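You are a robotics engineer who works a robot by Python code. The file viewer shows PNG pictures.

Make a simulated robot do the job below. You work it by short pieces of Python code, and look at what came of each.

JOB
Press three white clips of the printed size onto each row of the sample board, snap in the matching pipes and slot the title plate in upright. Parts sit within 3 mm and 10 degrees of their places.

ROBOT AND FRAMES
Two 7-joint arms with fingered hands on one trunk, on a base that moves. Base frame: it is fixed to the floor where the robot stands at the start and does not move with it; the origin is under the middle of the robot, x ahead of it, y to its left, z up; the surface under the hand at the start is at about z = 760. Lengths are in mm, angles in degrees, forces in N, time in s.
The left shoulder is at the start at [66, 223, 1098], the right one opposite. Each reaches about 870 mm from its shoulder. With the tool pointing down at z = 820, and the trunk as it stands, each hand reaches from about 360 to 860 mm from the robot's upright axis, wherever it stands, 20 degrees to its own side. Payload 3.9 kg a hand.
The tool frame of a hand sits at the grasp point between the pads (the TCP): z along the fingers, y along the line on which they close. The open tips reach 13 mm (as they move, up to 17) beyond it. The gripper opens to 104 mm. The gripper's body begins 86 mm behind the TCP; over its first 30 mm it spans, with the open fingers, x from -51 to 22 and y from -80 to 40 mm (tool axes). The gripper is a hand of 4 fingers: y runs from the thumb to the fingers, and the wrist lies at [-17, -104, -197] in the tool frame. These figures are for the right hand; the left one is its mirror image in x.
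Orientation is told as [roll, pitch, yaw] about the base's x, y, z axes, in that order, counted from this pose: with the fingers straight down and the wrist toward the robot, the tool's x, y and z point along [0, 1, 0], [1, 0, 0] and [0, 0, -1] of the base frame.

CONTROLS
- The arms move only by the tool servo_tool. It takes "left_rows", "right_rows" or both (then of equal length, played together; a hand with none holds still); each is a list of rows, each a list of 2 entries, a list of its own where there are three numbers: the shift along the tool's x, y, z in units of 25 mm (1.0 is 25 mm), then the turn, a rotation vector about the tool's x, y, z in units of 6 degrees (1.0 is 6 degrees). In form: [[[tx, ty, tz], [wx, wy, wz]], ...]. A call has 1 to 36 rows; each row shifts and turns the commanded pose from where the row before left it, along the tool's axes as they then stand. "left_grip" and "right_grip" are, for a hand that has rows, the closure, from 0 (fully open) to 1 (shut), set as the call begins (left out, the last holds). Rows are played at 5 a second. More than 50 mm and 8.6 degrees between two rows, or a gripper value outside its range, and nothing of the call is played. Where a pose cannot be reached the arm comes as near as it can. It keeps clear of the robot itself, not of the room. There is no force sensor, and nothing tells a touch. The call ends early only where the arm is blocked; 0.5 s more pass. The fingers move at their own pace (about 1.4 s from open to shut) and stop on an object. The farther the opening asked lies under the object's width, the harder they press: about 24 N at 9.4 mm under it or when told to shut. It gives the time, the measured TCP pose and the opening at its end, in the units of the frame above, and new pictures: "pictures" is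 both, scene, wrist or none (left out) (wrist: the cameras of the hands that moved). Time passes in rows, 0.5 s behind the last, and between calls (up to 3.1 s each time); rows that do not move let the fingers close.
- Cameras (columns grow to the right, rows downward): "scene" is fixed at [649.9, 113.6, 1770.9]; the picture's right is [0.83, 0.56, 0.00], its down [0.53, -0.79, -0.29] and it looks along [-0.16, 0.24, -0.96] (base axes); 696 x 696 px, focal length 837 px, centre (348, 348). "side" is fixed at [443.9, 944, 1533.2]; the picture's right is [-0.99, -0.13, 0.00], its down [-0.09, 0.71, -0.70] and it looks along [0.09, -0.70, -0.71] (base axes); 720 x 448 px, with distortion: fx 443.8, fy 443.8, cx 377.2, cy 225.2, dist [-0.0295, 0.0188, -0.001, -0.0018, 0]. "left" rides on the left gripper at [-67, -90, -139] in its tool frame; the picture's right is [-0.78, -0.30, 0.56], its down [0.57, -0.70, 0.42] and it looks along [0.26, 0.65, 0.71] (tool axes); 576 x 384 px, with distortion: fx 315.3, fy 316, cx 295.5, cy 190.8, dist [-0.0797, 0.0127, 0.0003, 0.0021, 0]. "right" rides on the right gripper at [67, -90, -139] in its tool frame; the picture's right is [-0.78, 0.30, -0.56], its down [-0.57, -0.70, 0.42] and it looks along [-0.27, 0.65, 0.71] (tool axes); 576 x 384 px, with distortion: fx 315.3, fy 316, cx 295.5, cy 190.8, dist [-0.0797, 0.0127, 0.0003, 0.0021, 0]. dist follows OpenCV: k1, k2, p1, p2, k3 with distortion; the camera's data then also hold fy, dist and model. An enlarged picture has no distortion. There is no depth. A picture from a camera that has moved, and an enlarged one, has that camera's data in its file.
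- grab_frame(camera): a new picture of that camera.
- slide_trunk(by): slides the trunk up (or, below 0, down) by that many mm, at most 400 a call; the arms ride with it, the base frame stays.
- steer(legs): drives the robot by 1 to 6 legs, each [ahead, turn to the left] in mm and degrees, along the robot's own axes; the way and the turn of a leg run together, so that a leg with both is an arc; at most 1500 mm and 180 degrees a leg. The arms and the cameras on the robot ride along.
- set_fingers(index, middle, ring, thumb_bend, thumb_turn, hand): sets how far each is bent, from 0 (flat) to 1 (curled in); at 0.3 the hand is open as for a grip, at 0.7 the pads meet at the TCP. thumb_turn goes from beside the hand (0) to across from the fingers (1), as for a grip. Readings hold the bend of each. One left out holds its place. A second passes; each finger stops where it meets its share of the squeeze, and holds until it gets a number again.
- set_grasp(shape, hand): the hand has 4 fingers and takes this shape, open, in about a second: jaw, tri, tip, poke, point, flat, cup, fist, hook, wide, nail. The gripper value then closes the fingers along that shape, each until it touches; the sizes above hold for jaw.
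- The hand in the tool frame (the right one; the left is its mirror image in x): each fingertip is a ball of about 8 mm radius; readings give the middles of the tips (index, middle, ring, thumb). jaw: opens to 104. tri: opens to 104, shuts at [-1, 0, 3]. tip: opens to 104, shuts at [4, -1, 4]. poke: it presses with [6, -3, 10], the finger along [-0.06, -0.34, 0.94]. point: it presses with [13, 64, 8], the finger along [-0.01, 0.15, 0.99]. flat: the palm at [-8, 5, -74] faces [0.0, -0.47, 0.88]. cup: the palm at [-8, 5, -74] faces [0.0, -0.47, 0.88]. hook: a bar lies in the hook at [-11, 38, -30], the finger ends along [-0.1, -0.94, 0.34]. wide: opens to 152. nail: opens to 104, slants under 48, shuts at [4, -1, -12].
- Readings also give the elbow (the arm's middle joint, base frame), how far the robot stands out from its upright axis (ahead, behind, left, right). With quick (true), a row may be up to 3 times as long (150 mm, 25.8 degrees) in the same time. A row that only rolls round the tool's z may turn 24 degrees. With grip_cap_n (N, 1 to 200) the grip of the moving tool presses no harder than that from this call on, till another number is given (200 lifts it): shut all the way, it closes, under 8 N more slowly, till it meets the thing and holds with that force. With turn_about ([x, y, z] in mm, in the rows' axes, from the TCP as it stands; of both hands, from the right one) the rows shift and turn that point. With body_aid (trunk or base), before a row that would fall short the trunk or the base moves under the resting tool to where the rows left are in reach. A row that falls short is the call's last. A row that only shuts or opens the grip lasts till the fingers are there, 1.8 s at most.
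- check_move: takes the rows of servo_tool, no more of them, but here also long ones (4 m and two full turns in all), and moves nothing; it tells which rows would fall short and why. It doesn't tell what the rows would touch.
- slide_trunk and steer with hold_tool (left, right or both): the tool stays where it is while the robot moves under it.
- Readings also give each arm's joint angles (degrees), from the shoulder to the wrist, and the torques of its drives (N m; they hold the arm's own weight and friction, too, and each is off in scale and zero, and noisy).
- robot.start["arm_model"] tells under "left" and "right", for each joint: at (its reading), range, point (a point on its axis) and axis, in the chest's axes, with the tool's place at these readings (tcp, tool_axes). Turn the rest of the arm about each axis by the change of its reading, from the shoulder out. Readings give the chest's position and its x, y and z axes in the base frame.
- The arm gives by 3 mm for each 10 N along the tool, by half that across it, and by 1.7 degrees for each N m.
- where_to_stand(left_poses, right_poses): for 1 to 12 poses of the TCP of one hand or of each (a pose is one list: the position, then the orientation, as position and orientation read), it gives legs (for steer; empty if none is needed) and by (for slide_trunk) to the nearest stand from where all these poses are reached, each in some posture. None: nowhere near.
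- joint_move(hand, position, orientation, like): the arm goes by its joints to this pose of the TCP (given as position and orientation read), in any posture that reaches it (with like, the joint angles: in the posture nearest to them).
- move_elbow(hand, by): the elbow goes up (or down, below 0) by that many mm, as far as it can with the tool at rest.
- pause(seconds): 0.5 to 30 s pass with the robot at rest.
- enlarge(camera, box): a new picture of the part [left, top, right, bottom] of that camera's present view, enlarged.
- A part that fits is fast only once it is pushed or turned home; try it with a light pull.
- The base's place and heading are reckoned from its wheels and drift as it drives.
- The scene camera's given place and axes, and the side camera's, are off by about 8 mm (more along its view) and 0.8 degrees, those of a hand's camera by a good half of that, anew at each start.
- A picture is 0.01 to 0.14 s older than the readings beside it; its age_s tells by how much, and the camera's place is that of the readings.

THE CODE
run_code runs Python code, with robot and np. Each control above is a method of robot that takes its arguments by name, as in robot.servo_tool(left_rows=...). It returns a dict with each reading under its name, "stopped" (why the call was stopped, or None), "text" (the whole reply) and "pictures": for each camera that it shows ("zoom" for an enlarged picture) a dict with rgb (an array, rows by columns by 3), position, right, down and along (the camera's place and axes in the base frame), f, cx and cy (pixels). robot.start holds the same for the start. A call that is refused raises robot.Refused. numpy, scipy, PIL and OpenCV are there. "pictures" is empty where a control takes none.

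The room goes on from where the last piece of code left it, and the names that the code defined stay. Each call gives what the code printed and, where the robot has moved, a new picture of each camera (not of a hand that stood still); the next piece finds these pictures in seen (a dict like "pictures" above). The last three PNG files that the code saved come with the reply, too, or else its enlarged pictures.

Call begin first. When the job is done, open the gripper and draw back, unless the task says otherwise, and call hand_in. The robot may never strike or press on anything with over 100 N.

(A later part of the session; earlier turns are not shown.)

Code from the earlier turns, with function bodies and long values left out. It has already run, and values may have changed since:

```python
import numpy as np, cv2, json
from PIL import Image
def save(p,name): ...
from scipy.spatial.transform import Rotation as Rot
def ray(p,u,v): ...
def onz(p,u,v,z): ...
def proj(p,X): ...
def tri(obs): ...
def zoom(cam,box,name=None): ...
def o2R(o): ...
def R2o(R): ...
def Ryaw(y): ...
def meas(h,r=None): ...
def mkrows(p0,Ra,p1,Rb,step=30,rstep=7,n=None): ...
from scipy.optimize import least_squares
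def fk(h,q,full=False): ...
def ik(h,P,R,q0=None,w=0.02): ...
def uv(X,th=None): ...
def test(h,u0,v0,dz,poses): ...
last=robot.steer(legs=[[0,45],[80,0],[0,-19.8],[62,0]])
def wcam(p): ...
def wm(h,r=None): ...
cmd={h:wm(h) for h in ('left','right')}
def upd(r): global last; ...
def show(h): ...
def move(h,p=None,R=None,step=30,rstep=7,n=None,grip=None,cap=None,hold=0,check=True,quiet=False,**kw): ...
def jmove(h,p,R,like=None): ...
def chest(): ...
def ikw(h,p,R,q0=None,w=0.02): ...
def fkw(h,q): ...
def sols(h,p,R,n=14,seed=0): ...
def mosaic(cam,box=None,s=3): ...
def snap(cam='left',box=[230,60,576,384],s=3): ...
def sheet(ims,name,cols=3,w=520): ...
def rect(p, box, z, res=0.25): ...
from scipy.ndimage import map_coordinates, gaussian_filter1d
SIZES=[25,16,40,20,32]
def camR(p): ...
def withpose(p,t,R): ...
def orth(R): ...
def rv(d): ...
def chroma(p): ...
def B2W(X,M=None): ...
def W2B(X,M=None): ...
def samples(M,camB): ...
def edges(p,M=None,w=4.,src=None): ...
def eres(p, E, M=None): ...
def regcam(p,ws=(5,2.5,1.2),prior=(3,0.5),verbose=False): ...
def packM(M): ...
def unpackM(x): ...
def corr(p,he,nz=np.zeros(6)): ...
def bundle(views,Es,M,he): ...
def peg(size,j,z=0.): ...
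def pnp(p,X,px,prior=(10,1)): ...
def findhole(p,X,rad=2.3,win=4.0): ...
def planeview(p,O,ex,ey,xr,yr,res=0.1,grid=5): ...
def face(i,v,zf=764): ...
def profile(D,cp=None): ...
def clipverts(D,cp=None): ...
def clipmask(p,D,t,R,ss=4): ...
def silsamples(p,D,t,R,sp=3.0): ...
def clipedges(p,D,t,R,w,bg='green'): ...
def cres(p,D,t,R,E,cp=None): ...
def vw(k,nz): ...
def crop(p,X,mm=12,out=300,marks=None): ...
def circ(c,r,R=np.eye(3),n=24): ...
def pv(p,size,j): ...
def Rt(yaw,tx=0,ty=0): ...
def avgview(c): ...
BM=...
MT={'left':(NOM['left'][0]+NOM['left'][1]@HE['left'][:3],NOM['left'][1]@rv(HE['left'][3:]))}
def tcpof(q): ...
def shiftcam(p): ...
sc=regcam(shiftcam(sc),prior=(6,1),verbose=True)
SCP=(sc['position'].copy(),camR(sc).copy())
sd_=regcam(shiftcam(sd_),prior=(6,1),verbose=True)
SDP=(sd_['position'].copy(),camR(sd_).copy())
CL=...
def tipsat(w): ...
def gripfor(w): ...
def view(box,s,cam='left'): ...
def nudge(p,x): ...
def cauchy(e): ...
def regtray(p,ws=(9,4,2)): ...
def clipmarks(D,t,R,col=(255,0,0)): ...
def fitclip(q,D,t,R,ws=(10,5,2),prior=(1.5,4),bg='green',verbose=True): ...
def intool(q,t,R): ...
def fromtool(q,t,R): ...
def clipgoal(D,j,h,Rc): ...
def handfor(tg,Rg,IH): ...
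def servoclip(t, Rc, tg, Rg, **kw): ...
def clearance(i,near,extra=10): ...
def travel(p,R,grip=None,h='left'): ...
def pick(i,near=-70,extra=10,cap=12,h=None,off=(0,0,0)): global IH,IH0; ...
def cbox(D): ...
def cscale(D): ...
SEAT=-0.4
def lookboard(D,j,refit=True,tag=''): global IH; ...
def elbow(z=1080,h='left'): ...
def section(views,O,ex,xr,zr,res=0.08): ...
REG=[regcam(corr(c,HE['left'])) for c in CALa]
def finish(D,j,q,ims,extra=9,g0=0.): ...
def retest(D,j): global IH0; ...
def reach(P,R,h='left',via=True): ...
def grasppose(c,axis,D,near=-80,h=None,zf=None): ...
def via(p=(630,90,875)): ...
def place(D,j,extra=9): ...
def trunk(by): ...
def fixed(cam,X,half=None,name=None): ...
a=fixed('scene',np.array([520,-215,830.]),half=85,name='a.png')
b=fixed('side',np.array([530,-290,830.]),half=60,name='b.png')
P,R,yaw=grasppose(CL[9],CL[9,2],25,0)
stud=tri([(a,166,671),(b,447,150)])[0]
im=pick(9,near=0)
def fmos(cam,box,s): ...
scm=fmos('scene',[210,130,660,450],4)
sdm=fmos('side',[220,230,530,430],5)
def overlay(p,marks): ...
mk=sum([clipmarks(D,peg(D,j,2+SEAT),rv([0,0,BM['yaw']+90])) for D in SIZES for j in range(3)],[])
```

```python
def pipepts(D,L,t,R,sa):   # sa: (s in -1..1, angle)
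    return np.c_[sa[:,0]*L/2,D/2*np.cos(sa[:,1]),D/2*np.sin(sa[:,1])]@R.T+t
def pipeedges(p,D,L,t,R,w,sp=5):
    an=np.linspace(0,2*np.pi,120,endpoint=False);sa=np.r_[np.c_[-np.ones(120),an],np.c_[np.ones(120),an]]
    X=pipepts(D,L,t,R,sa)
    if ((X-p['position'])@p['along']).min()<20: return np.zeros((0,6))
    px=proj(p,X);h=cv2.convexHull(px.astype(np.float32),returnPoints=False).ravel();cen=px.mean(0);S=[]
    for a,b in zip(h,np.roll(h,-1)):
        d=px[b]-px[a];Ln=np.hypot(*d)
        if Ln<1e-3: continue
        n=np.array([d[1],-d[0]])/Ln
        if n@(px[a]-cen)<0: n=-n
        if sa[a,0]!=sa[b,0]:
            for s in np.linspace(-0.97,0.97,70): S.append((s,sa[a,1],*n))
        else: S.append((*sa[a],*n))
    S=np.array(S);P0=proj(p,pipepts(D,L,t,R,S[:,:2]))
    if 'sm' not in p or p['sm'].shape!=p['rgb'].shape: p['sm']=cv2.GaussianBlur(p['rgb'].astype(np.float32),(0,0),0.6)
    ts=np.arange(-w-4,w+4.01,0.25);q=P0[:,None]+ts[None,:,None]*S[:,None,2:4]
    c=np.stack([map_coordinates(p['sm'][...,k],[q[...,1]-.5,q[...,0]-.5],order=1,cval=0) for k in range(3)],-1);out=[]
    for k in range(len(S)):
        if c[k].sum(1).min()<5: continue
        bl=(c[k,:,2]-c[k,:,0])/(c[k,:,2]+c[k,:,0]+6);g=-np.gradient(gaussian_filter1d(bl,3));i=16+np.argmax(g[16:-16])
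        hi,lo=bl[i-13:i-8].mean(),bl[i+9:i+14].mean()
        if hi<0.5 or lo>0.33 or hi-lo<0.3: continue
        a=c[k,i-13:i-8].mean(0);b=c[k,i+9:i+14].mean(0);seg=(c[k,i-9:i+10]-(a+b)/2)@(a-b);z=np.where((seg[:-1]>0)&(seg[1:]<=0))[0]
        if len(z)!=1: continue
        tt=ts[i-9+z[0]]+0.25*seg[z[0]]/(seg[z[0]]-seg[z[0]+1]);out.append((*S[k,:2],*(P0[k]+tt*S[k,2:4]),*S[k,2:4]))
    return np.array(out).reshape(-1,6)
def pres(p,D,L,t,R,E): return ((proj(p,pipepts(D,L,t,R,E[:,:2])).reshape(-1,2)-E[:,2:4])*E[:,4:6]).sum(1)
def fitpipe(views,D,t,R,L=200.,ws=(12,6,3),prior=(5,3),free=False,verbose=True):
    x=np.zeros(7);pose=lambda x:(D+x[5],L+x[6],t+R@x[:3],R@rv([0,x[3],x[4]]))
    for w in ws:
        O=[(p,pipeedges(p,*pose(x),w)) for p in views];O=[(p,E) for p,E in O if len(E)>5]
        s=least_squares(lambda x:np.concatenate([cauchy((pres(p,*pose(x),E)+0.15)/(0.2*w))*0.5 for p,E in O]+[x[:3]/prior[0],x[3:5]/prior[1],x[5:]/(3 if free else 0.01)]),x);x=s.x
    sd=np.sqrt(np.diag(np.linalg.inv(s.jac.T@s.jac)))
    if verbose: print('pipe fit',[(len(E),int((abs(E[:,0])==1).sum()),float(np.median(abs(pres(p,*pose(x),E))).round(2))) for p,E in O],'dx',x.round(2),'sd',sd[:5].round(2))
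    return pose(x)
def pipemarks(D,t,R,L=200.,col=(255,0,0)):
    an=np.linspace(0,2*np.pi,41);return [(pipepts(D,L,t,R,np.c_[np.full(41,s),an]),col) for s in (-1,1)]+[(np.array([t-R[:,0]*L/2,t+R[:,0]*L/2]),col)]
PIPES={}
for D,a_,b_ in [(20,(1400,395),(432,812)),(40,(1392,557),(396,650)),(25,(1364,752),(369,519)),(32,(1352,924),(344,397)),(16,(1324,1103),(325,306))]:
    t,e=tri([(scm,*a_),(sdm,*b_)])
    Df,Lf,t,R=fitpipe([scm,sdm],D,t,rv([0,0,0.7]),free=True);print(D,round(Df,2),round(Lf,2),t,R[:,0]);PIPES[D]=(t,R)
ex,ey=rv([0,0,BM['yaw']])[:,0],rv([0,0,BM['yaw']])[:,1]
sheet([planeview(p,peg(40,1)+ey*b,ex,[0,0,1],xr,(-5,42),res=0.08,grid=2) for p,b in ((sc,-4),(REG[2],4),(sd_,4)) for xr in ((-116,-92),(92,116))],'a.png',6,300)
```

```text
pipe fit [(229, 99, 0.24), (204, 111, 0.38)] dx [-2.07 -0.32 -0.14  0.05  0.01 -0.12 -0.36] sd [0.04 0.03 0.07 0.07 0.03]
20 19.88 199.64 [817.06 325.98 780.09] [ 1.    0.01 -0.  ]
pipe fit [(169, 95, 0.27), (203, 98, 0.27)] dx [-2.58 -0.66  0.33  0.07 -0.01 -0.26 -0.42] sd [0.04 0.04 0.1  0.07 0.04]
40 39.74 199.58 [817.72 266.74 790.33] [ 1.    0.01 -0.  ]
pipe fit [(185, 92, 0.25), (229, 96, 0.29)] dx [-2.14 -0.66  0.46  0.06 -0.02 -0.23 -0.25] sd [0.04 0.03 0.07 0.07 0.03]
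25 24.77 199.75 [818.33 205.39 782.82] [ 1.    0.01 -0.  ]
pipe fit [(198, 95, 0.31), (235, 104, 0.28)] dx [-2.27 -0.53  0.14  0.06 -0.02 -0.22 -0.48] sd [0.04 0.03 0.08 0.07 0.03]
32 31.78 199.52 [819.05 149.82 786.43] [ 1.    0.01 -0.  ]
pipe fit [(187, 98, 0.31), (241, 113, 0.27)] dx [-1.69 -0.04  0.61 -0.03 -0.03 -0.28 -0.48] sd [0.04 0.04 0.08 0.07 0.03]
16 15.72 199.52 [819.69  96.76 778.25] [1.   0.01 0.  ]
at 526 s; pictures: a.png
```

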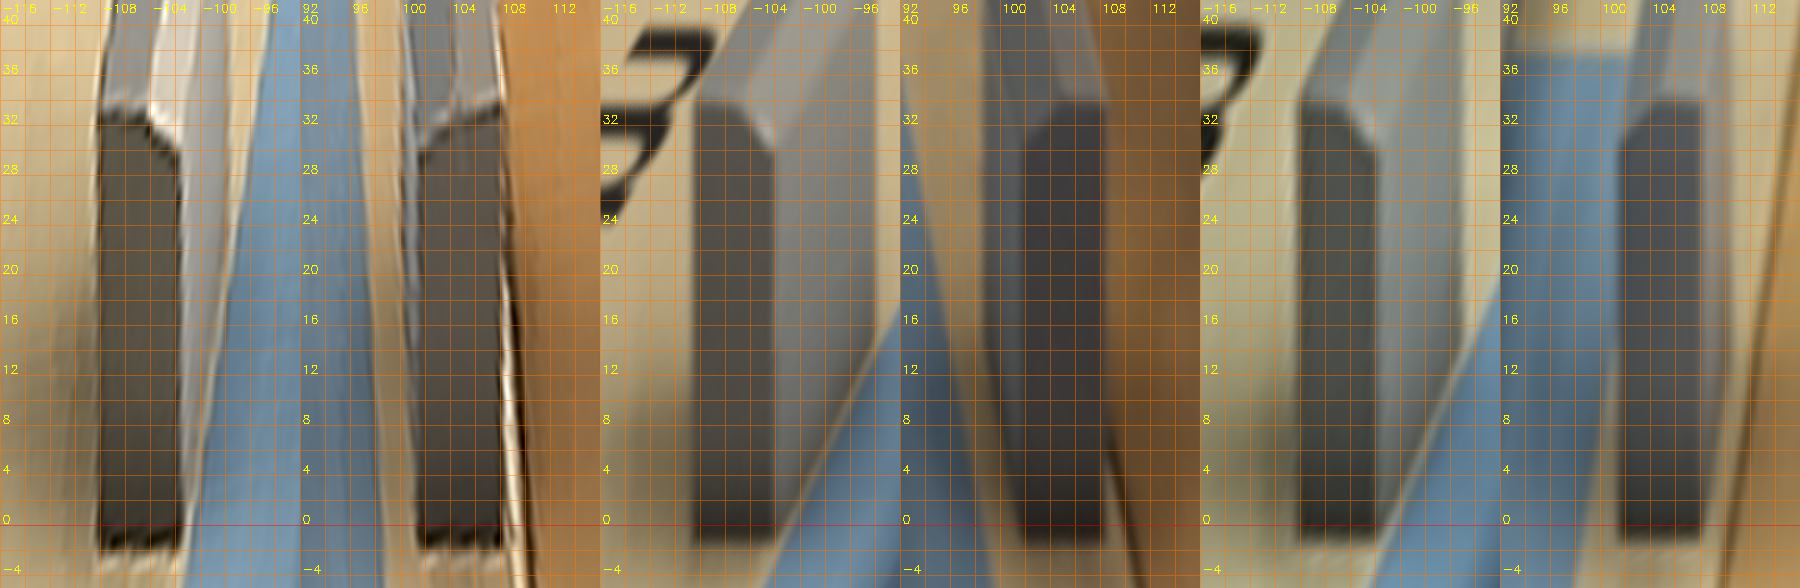

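```python
move('left',(660,330,1010),-30)
trunk(-80)
r=upd(robot.set_grasp(shape='tri',hand='left'))
T3=[]
for g in (0.4,0.5,0.6,0.7,0.8,0.87):
    r=move('left',grip=g,hold=3,quiet=True,cap=24);F=np.array(r['left_fingertips']);T3.append((g,r['left_gripper_width'],F));print(g,r['left_gripper_width'],F.tolist(),r['left_bend'])
p,R=wm('left');z=fixed('side',p+[0,0,40],half=70,name='b.png')
sheet([planeview(z,p+R[:,0]*x,R[:,1],-R[:,2],(-70,80),(-20,100),res=0.2,grid=10) for x in (40,20)],'a.png',2,750)
```

```text
left t 528.3 pos [ 660.8  329.5 1008. ] ori [  0.1   0.2 -30. ] meas-cmd [ 0.8 -0.5 -2. ] [ 0.2  0.1 -0. ] w 41.2 q [-28, 136, 20, 119, 126, -23, -3]
[107.8, 87.7, 1097.4] 1176.8 [-550.0, 390.0]
left t 529.8 pos [662.  330.2 929.2] ori [  0.1   0.  -30.1] meas-cmd [ 2.   0.2 -0.8] [ 0.1 -0.1 -0.1] w 41.2 q [-28, 135, 21, 119, 125, -23, -2]
right t 529.8 pos [ 600.8 -398.8 1079.5] ori [ -0.2  -0.2 -20. ] meas-cmd [ 0.8  1.2 -0.5] [-0.3 -0.1 -0. ] w 0.0 q [73, 130, -62, 110, -78, 65, -153]
0.4 61.3 [[-10.2, 39.2, 3.2], [11.4, 38.4, 4.4], [30.5, -7.5, -53.8], [-0.2, -40.4, 2.4]] [0.46, 0.46, 0.95, 0.47, 1.0]
0.5 51.1 [[-10.4, 33.3, 3.9], [10.9, 33.5, 3.8], [30.5, -7.5, -53.8], [-0.1, -33.8, 2.7]] [0.5, 0.5, 0.95, 0.5, 1.0]
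0.6 41.2 [[-8.9, 29.2, 4.3], [11.1, 28.3, 3.8], [30.5, -7.5, -53.8], [0.5, -28.9, 2.8]] [0.54, 0.54, 0.95, 0.55, 1.0]
0.7 32.1 [[-9.2, 22.9, 3.8], [11.1, 23.6, 4.1], [30.5, -7.5, -53.8], [0.4, -23.9, 2.7]] [0.58, 0.58, 0.95, 0.58, 1.0]
0.8 19.1 [[-7.5, 18.9, 3.6], [11.3, 18.6, 3.9], [30.5, -7.5, -53.8], [-0.3, -18.2, 3.6]] [0.62, 0.62, 0.95, 0.63, 1.0]
0.87 13.1 [[-8.1, 14.6, 4.3], [10.7, 14.2, 4.3], [30.5, -7.5, -53.8], [0.5, -14.6, 3.4]] [0.65, 0.65, 0.95, 0.65, 1.0]
at 540 s; pictures: scene, right, left, side, b.png, a.png
```

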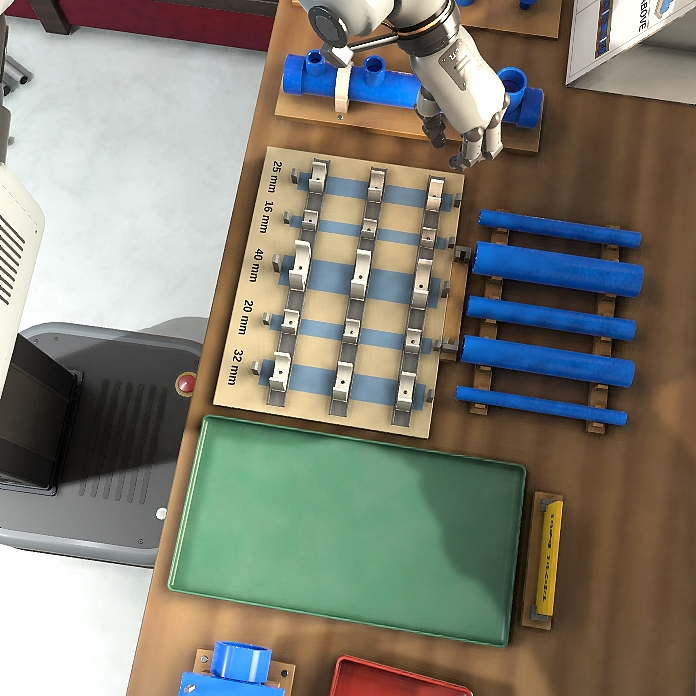

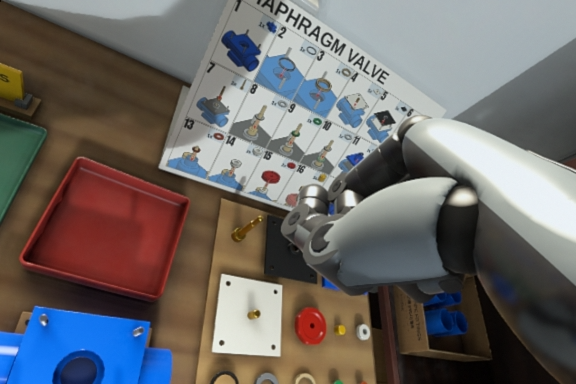

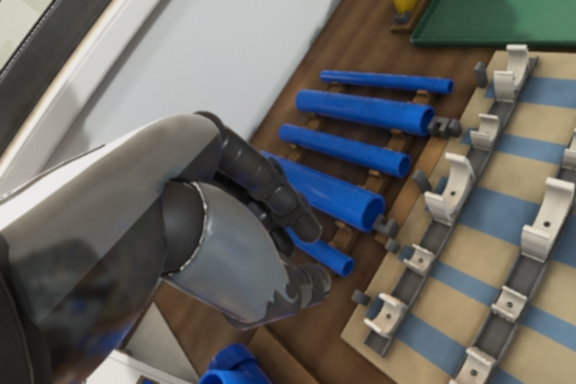

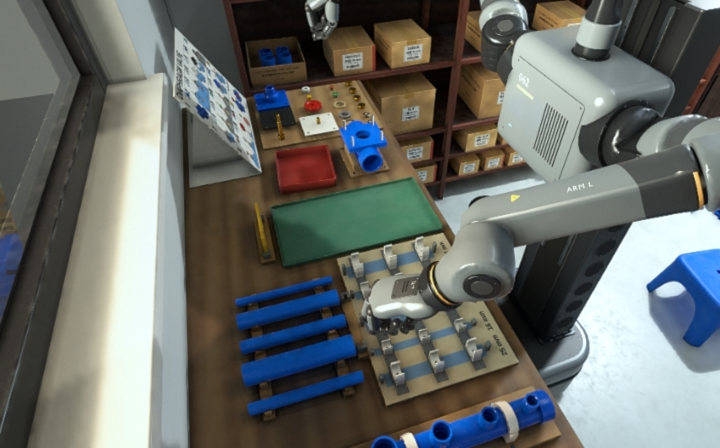

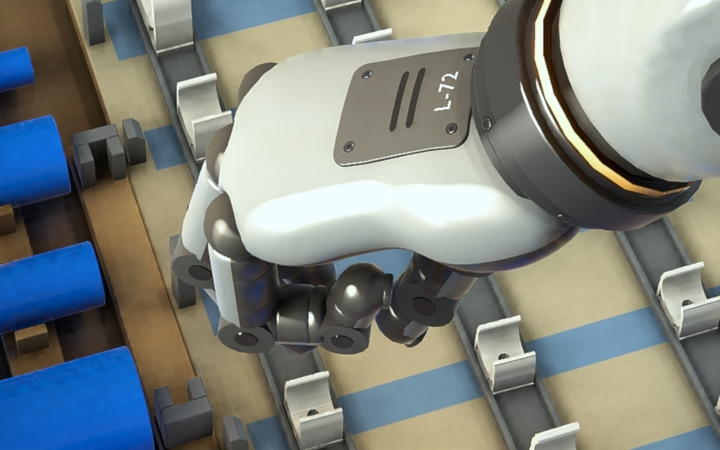

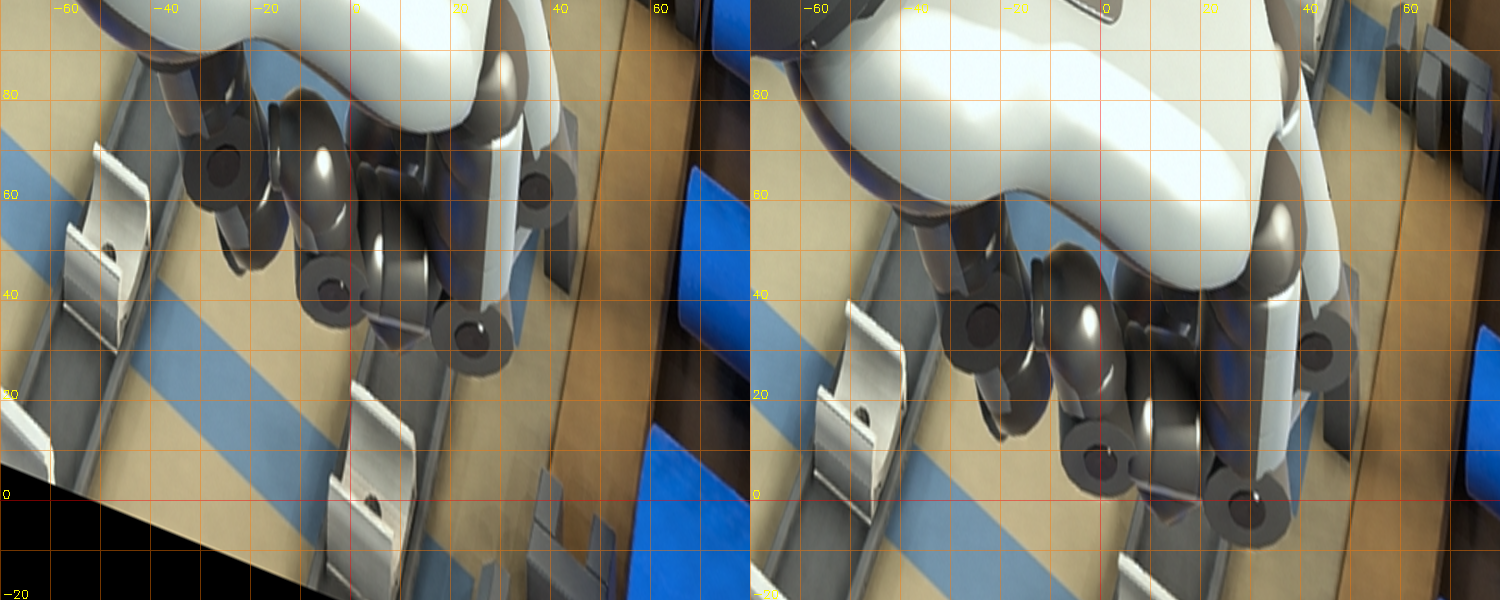

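```python
AOFF=-38.
def pipegrasp(D,t,R,up=None):
    up={16:3.5,20:2.5,25:2,32:2,40:2}[D] if up is None else up
    yaw=np.degrees(np.arctan2(R[1,0],R[0,0]))-90;Rh=Ryaw(yaw)
    return t+R[:,0]*AOFF+[0,0,up]-Rh@np.array([1.0,-0.3,3.7]),Rh
def gripfor3(w): return float(np.interp(w,[0,13,20.3,30.8,41,51.3,61.7,104],[1,.87,.8,.7,.6,.5,.4,0]))
move('left',(700,200,900),-89);elbow(1070)
for D in (16,40,20,32,25):
    P,R=pipegrasp(D,*PIPES[D]);print(D,P,reach(P,R)[:200])
```

```text
Traceback (most recent call last):
  File "code72", line 7, in <module>
    move('left',(700,200,900),-89);elbow(1070)
    ~~~~^^^^^^^^^^^^^^^^^^^^^^^^^^
  File "code9", line 27, in move
    raise RuntimeError(t.split('\n')[0])
RuntimeError: left hand would fall short: row 7, 8, 9 (row 7: joint 1, 2 at its end (1 is at the shoulder); short by 8.0 mm and 3.0 degrees; another posture of the arm reaches the last pose; with body_aid the robot looks for a place from which the rows are in reach)
at 540 s; pictures: scene, side
```

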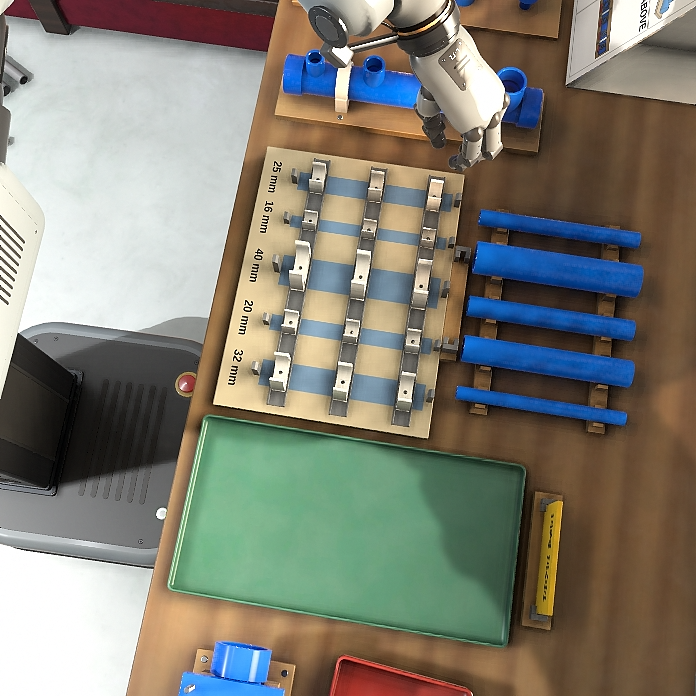

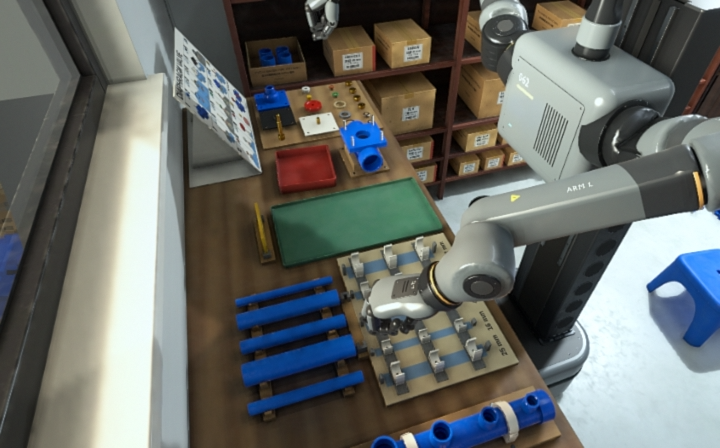

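```python
print(last['left_elbow']);elbow(1050)
move('left',(700,200,900),-89);elbow(1070)
for D in (16,40,20,32,25):
    P,R=pipegrasp(D,*PIPES[D]);print(D,P,reach(P,R)[:200])
```

```text
[50.4, 537.2, 1282.2]
left t 541.7 pos [661.6 329.3 927.7] ori [  0.1   0.1 -30.1] meas-cmd [ 1.6 -0.7 -2.3] [ 0.1  0.  -0.1] w 13.1 q [-64, 121, 60, 119, 101, -36, 9]
elbow [15.9, 574.2, 1216.6]
Traceback (most recent call last):
  File "code73", line 2, in <module>
    move('left',(700,200,900),-89);elbow(1070)
    ~~~~^^^^^^^^^^^^^^^^^^^^^^^^^^
  File "code9", line 27, in move
    raise RuntimeError(t.split('\n')[0])
RuntimeError: left hand would fall short: row 7, 8, 9 (row 7: joint 1, 2 at its end (1 is at the shoulder); short by 8.0 mm and 3.0 degrees; another posture of the arm reaches the last pose; with body_aid the robot looks for a place from which the rows are in reach)
at 542 s; pictures: scene, side
```

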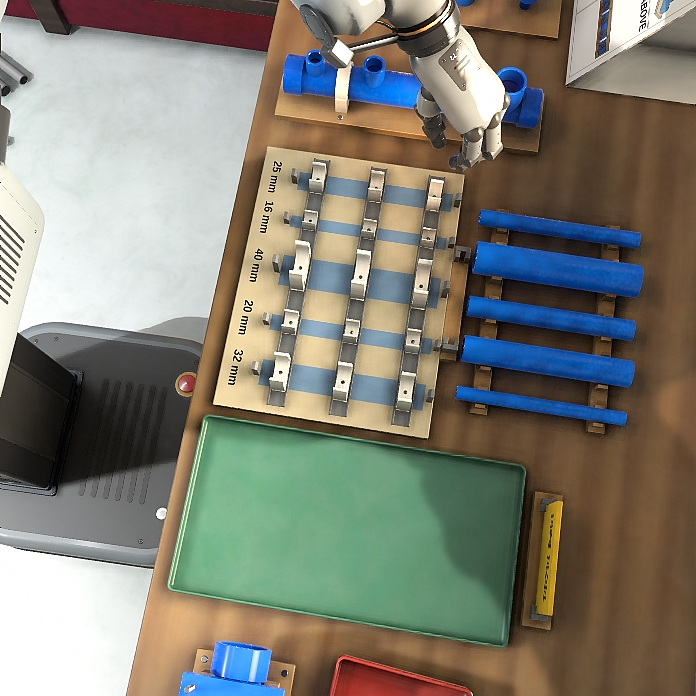

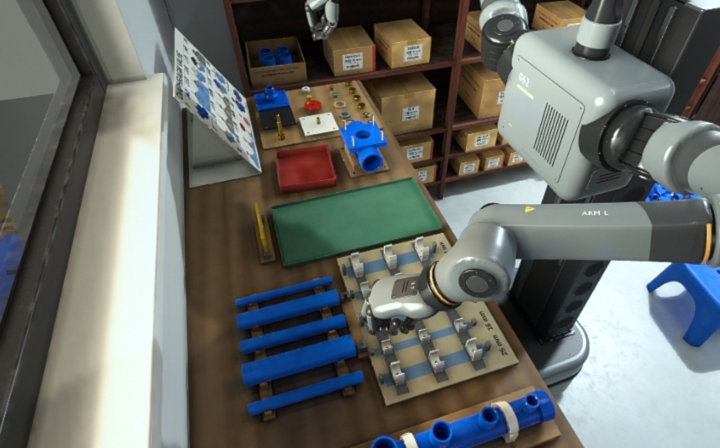

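```python
def preview(q1,h='left'):
    q0=np.array(last[h+'_joint angles'])
    for s in np.linspace(0,1,7):
        P,R,pts=fkw(h,q0+(q1-q0)*s);print(round(s,2),'tcp',P.round(),'elbow',pts[3].round(),'wrist',pts[5].round())
q1,e=ikw('left',(680,250,980),Ryaw(-60),[50,75,-40,115,100,-60,-15],w=0.05);print(q1.round(),e);preview(q1)
```

```text
[ 53.  79. -36. 114. 105. -67. -16.] 0.00011340663650843558
0.0 tcp [662. 330. 929.] elbow [ 260.  513. 1217.] wrist [ 580.  396. 1126.]
0.17 tcp [660. 393. 960.] elbow [ 227.  524. 1211.] wrist [ 566.  443. 1156.]
0.33 tcp [654. 426. 974.] elbow [ 208.  535. 1186.] wrist [ 555.  476. 1168.]
0.5 tcp [656. 424. 973.] elbow [ 211.  544. 1152.] wrist [ 559.  487. 1164.]
0.67 tcp [666. 386. 969.] elbow [ 239.  546. 1121.] wrist [ 581.  470. 1158.]
0.83 tcp [677. 323. 970.] elbow [ 285.  539. 1105.] wrist [ 614.  423. 1160.]
1.0 tcp [680. 250. 980.] elbow [ 340.  519. 1111.] wrist [ 642.  349. 1177.]
at 542 s; pictures: none, as the robot has not moved
```

```python
jmove('left',(680,250,980),-60,like=q1)
move('left',(700,200,900),-89);elbow(1070)
for D in (16,40,20,32,25):
    P,R=pipegrasp(D,*PIPES[D]);print(D,P,reach(P,R)[:200])
```

```text
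left t 546.0 pos [680.2 250.9 979.7] ori [  0.   -0.2 -60.1] meas-cmd [ 0.2  0.9 -0.3] [-0.2 -0.1 -0.1] w 13.1 q [52, 78, -35, 114, 104, -68, -16]
left t 547.5 pos [699.8 199.  900. ] ori [  0.2  -0.1 -89. ] meas-cmd [-0.2 -1.   0. ] [-0.1 -0.2  0. ] w 13.1 q [54, 59, -41, 98, 106, -77, -47]
16 [780.7   96.01 785.43] every row is in reach
40 [778.73 265.97 796.08] every row is in reach
20 [778.07 325.19 786.32] every row is in reach
32 [780.05 149.06 792.17] every row is in reach
25 [779.34 204.63 788.56] every row is in reach
at 547 s; pictures: scene, left, side
```

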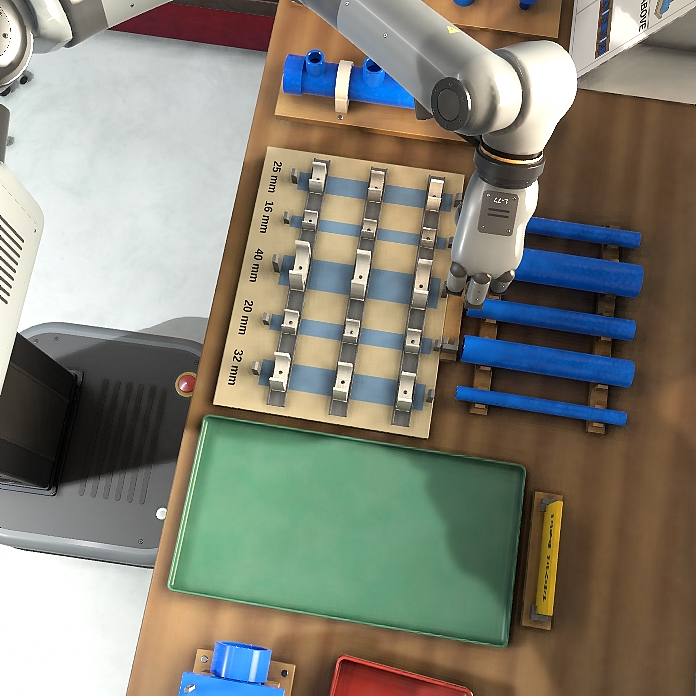

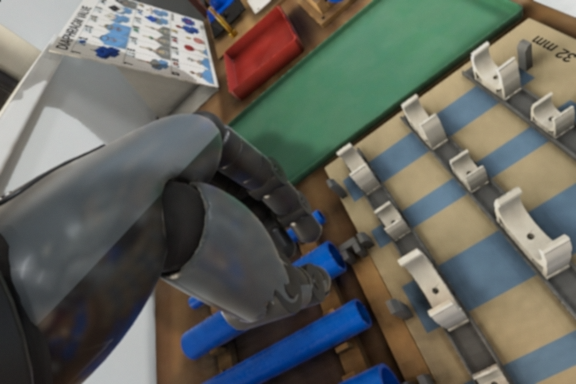

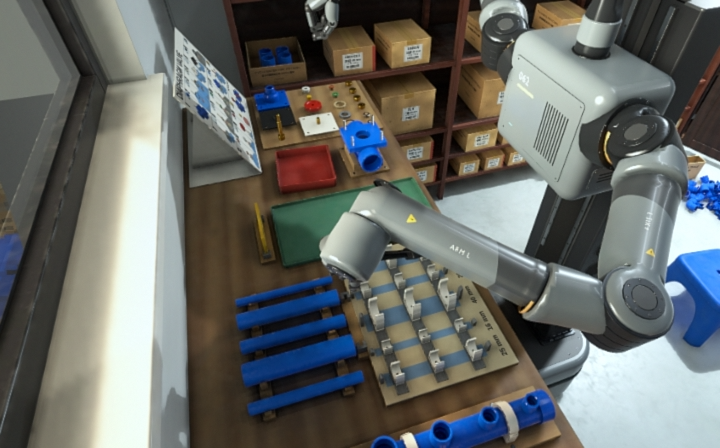

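```python
RACK=set(PIPES)
def regrack(p,ws=(8,4,2)):
    x=np.zeros(6)
    for w in ws:
        q=nudge(p,x);O=[(D,pipeedges(q,D-0.2,199.6,*PIPES[D],w)) for D in RACK];O=[(D,E) for D,E in O if len(E)>8]
        x=least_squares(lambda x:np.concatenate([cauchy((pres(nudge(p,x),D-0.2,199.6,*PIPES[D],E)+0.15)/(0.25*w))*0.3 for D,E in O]+[x[:3]/0.5,x[3:]/0.05]),x).x
    print('rack reg',[(D,len(E)) for D,E in O],x);return nudge(p,x)
def topipe(D,extra=10):
    P,R=pipegrasp(D,*PIPES[D])
    move('left',np.r_[P[:2],880],R,grip=gripfor3(D+extra),cap=24)
    move('left',P+[0,0,D/2+16],step=15,hold=1,quiet=True)
    q=regrack(view([290,180,500,384],1.88));err=tcpof(q)[0]-cmd['left'][0];print('true-cmd',err)
    assert np.linalg.norm(err)<4
    move('left',P-err,step=4,hold=1,quiet=True)
    q=regrack(view([290,180,500,384],1.88));e=tcpof(q)[0]-P;print('at grasp',e)
    return q,e
q,e=topipe(16);Image.fromarray(overlay(q,pipemarks(16,*PIPES[16]))).save('a.png')
```

```text
left t 549.0 pos [779.2  94.8 878.6] ori [ -0.1   0.1 -89.4] meas-cmd [-1.5 -1.2 -1.4] [ 0.1  0.1 -0.1] w 26.2 q [68, 36, -50, 72, 99, -76, -49]
rack reg [(32, 77), (16, 78)] [ 0.36 -0.54  0.08  0.01 -0.01 -0.01]
true-cmd [ 1.22 -0.55 -0.86]
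rack reg [(32, 48), (16, 77)] [ 0.55 -0.68  0.27  0.01 -0.   -0.  ]
at grasp [-0.68  0.74  0.22]
at 552 s; pictures: scene, left, side, a.png
```

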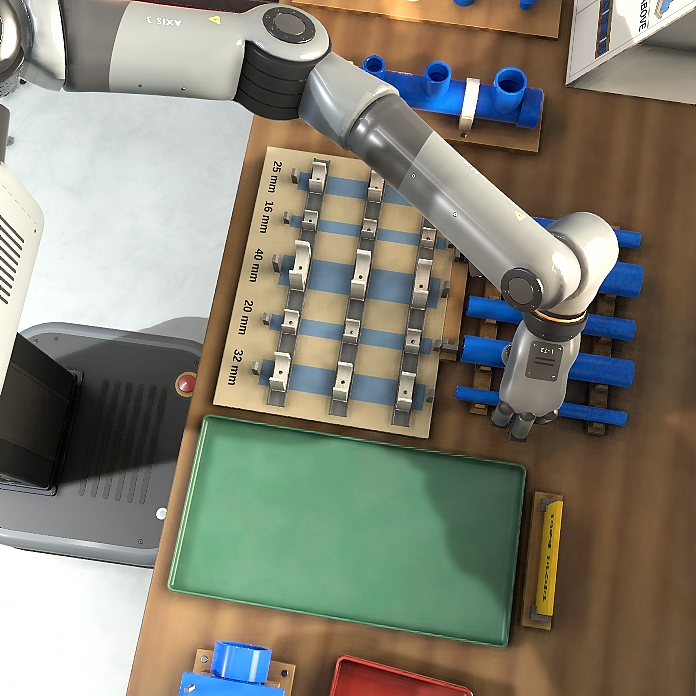

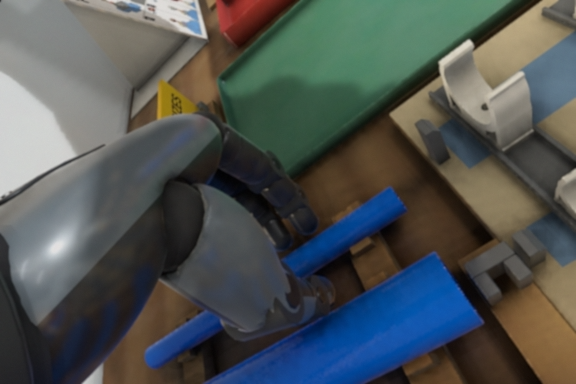

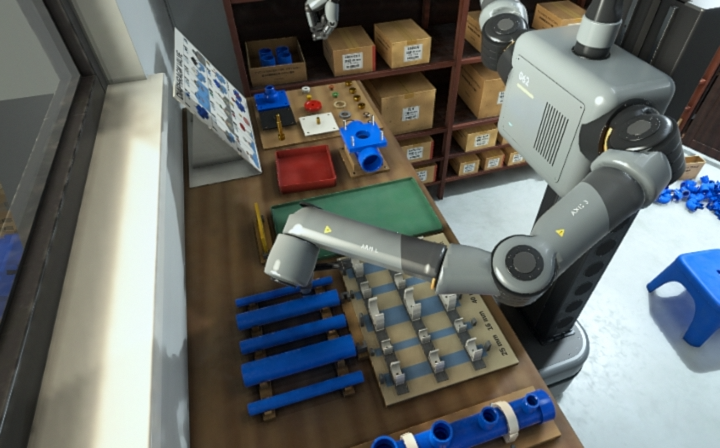

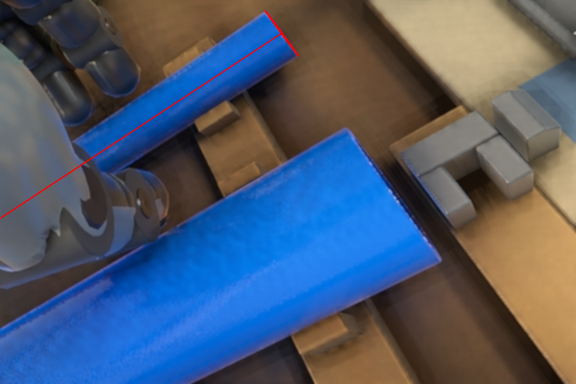

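```python
move('left',cmd['left'][0]+[0.5,-0.5,-3.2],step=2,quiet=True)
def grabpipe(D,cap=24):
    global PH
    q=regrack(view([290,180,500,384],1.88));PH=intool(q,*PIPES[D])
    r=move('left',grip=1.0,cap=cap,hold=5);print(r['left_fingertips'])
    RACK.discard(D)
    move('left',cmd['left'][0]+[0,0,12],step=4,quiet=True)
    move('left',np.r_[cmd['left'][0][:2],875],step=15,hold=1)
    return seepipe(D)
def seepipe(D,prior=(3,3),ws=(14,7,3),name='a.png',wrist=True):
    global PH
    q=view([130,170,450,384],1.8);t,R=fromtool(q,*PH)
    V=[fixed('scene',t+R[:,0]*s*70,half=58) for s in (-1,1)]+[fixed('side',t,half=75)]
    _,_,t,R=fitpipe(V,D-0.2,t,R,199.6,ws=ws,prior=prior)
    # hand pose from the pipe as the wrist camera sees it
    _,_,t2,R2=fitpipe([q],D-0.2,t,R,199.6,ws=(8,4,2),prior=(1,0.5),verbose=False);PH=intool(q,t2,R2)
    print('pipe',t.round(2),'dir',np.degrees(R[1:,0]).round(2),'in hand',PH[0].round(1),np.degrees(PH[1][1:,0]).round(1),'give',(t-(cmd['left'][0]+cmd['left'][1]@PH[0])).round(1),'tq',last['left_joint torques'][0],last['left_joint torques'][2])
    if name: sheet([overlay(v,pipemarks(D,t,R)) for v in V]+[overlay(q,pipemarks(D,t2,R2))],name,2,600)
    return t,R
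t,R=grabpipe(16)
```

```text
rack reg [(32, 54), (16, 73)] [ 0.35 -0.44 -0.04  0.01 -0.   -0.  ]
left t 554.8 pos [779.4  96.4 782.5] ori [  0.2   0.  -89.3] meas-cmd [-0.5  0.3 -0.6] [ 0.  -0.2  0. ] w 9.4 q [62, 31, -52, 65, 96, -70, -57]
[[-8.3, 11.8, 3.4], [11.4, 12.9, 3.1], [29.6, -5.4, -63.8], [-0.4, -13.0, 1.7]]
left t 557.5 pos [779.4  93.7 875.1] ori [  0.2   0.  -89.3] meas-cmd [-0.6 -2.4  0.1] [ 0.  -0.2  0. ] w 9.4 q [68, 36, -50, 72, 99, -76, -50]
pipe fit [(58, 34, 0.26), (84, 58, 0.27), (238, 120, 0.3)] dx [ 0.53  1.3   0.1   0.79 -0.16 -0.   -0.  ] sd [0.03 0.03 0.06 0.05 0.02]
pipe [819.29  95.79 870.85] dir [ 0.53 -0.78] in hand [40.2 -0.8  4.9] [0.3 1.2] give [-0.9 -1.5  0.8] tq 17.16 12.06
at 557 s; pictures: scene, left, side, a.png
```

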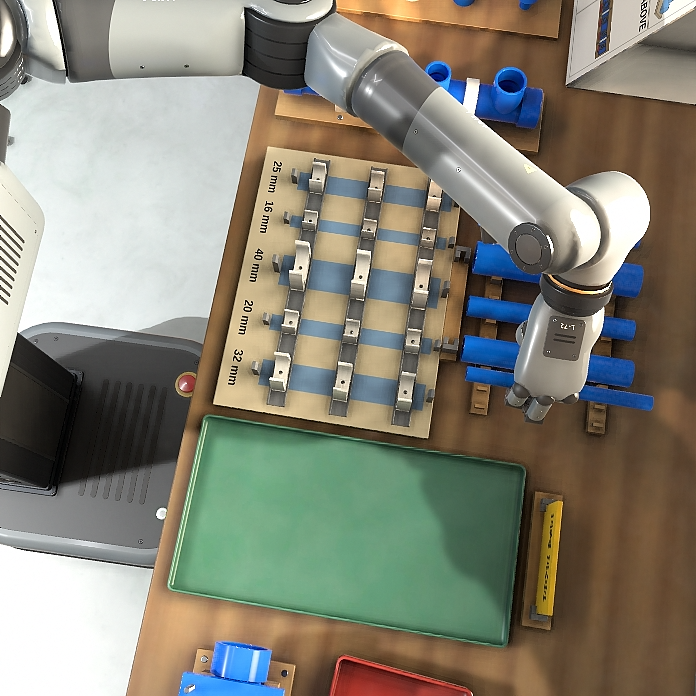

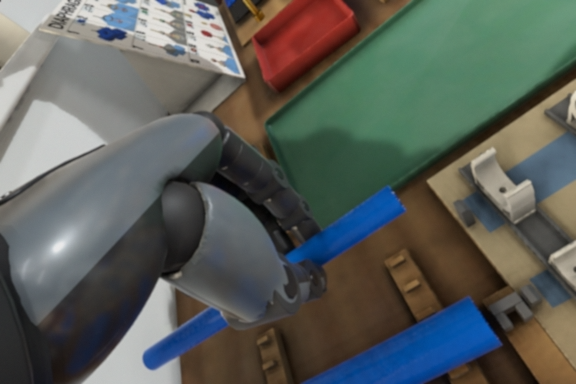

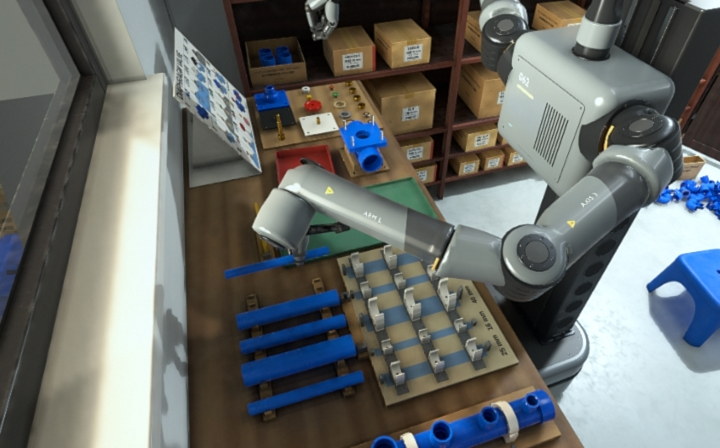

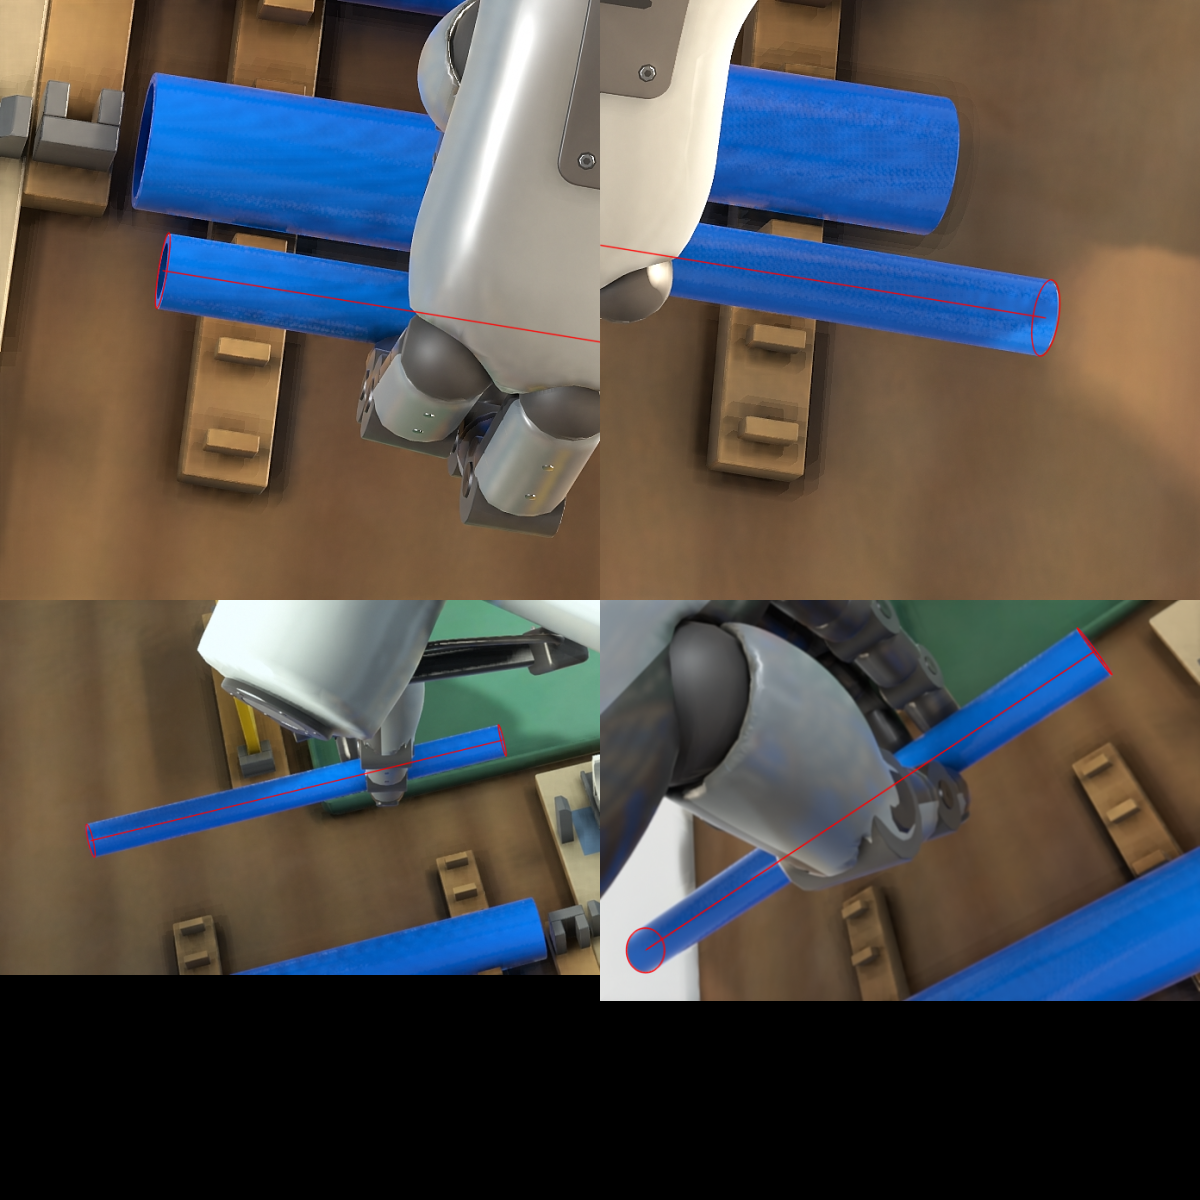

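```python
def pipegoal(D,h): return peg(D,1,2+SEAT+0.834*D+h),rv([0,0,BM['yaw']])
def align(a,b):
    c=np.cross(a,b);n=np.linalg.norm(c);return np.eye(3) if n<1e-9 else Rot.from_rotvec(c/n*np.arctan2(n,a@b)).as_matrix()
def servopipe(t,R,D,h,rot=True,**kw):
    tg,Rg=pipegoal(D,h);dR=align(R[:,0],Rg[:,0]) if rot else np.eye(3);p,Rh=cmd['left']
    return move('left',tg+dR@(p-t),dR@Rh,**kw)
def relpipe(D,t,R):
    tg,Rg=pipegoal(D,0);e=[(t+R[:,0]*a-tg-Rg[:,0]*a)@Rg for a in (-75,0,75)]
    print('  rel: axial',e[1][0].round(2),'side',np.round([x[1] for x in e],2),'height',np.round([x[2] for x in e],2));return np.array(e)
def topoverrow(t,R,D):
    h=t[2]-pipegoal(D,0)[0][2];servopipe(t,R,D,h,quiet=True)
    if not 1000<last['left_elbow'][2]<1130: elbow(1070)
    p,Rh=cmd['left'];move('left',p+[0,0,0.54*D+9-h],step=12,hold=1)
    t,R=seepipe(D);relpipe(D,t,R);return t,R
t,R=topoverrow(t,R,16)
```

```text
left t 561.2 pos [542.4 284.4 873.1] ori [  0.8  -0.1 -89.1] meas-cmd [-0.7  0.8 -1.4] [-0.1 -0.   0.1] w 9.4 q [11, 85, -9, 128, 116, -70, -54]
elbow [-13.8, 597.6, 1078.0]
left t 562.7 pos [541.6 283.2 807.9] ori [  0.7  -0.1 -89.1] meas-cmd [-1.4 -0.4 -0.3] [-0.1  0.1  0.1] w 9.4 q [9, 80, -17, 127, 107, -66, -56]
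pipe fit [(70, 51, 0.43), (102, 52, 0.38), (138, 45, 0.59)] dx [ 0.61  0.2  -0.53  1.    1.13 -0.    0.  ] sd [0.03 0.06 0.12 0.12 0.06]
pipe [582.91 284.87 802.47] dir [ 1.69 -1.46] in hand [40.3 -1.3  6. ] [-1.   1.8] give [-0.5 -0.6 -0.3] tq 7.04 12.47
  rel: axial 0.47 side [0.08 1.42 2.76] height [17.43 15.52 13.62]
at 563 s; pictures: scene, left, side, a.png
```

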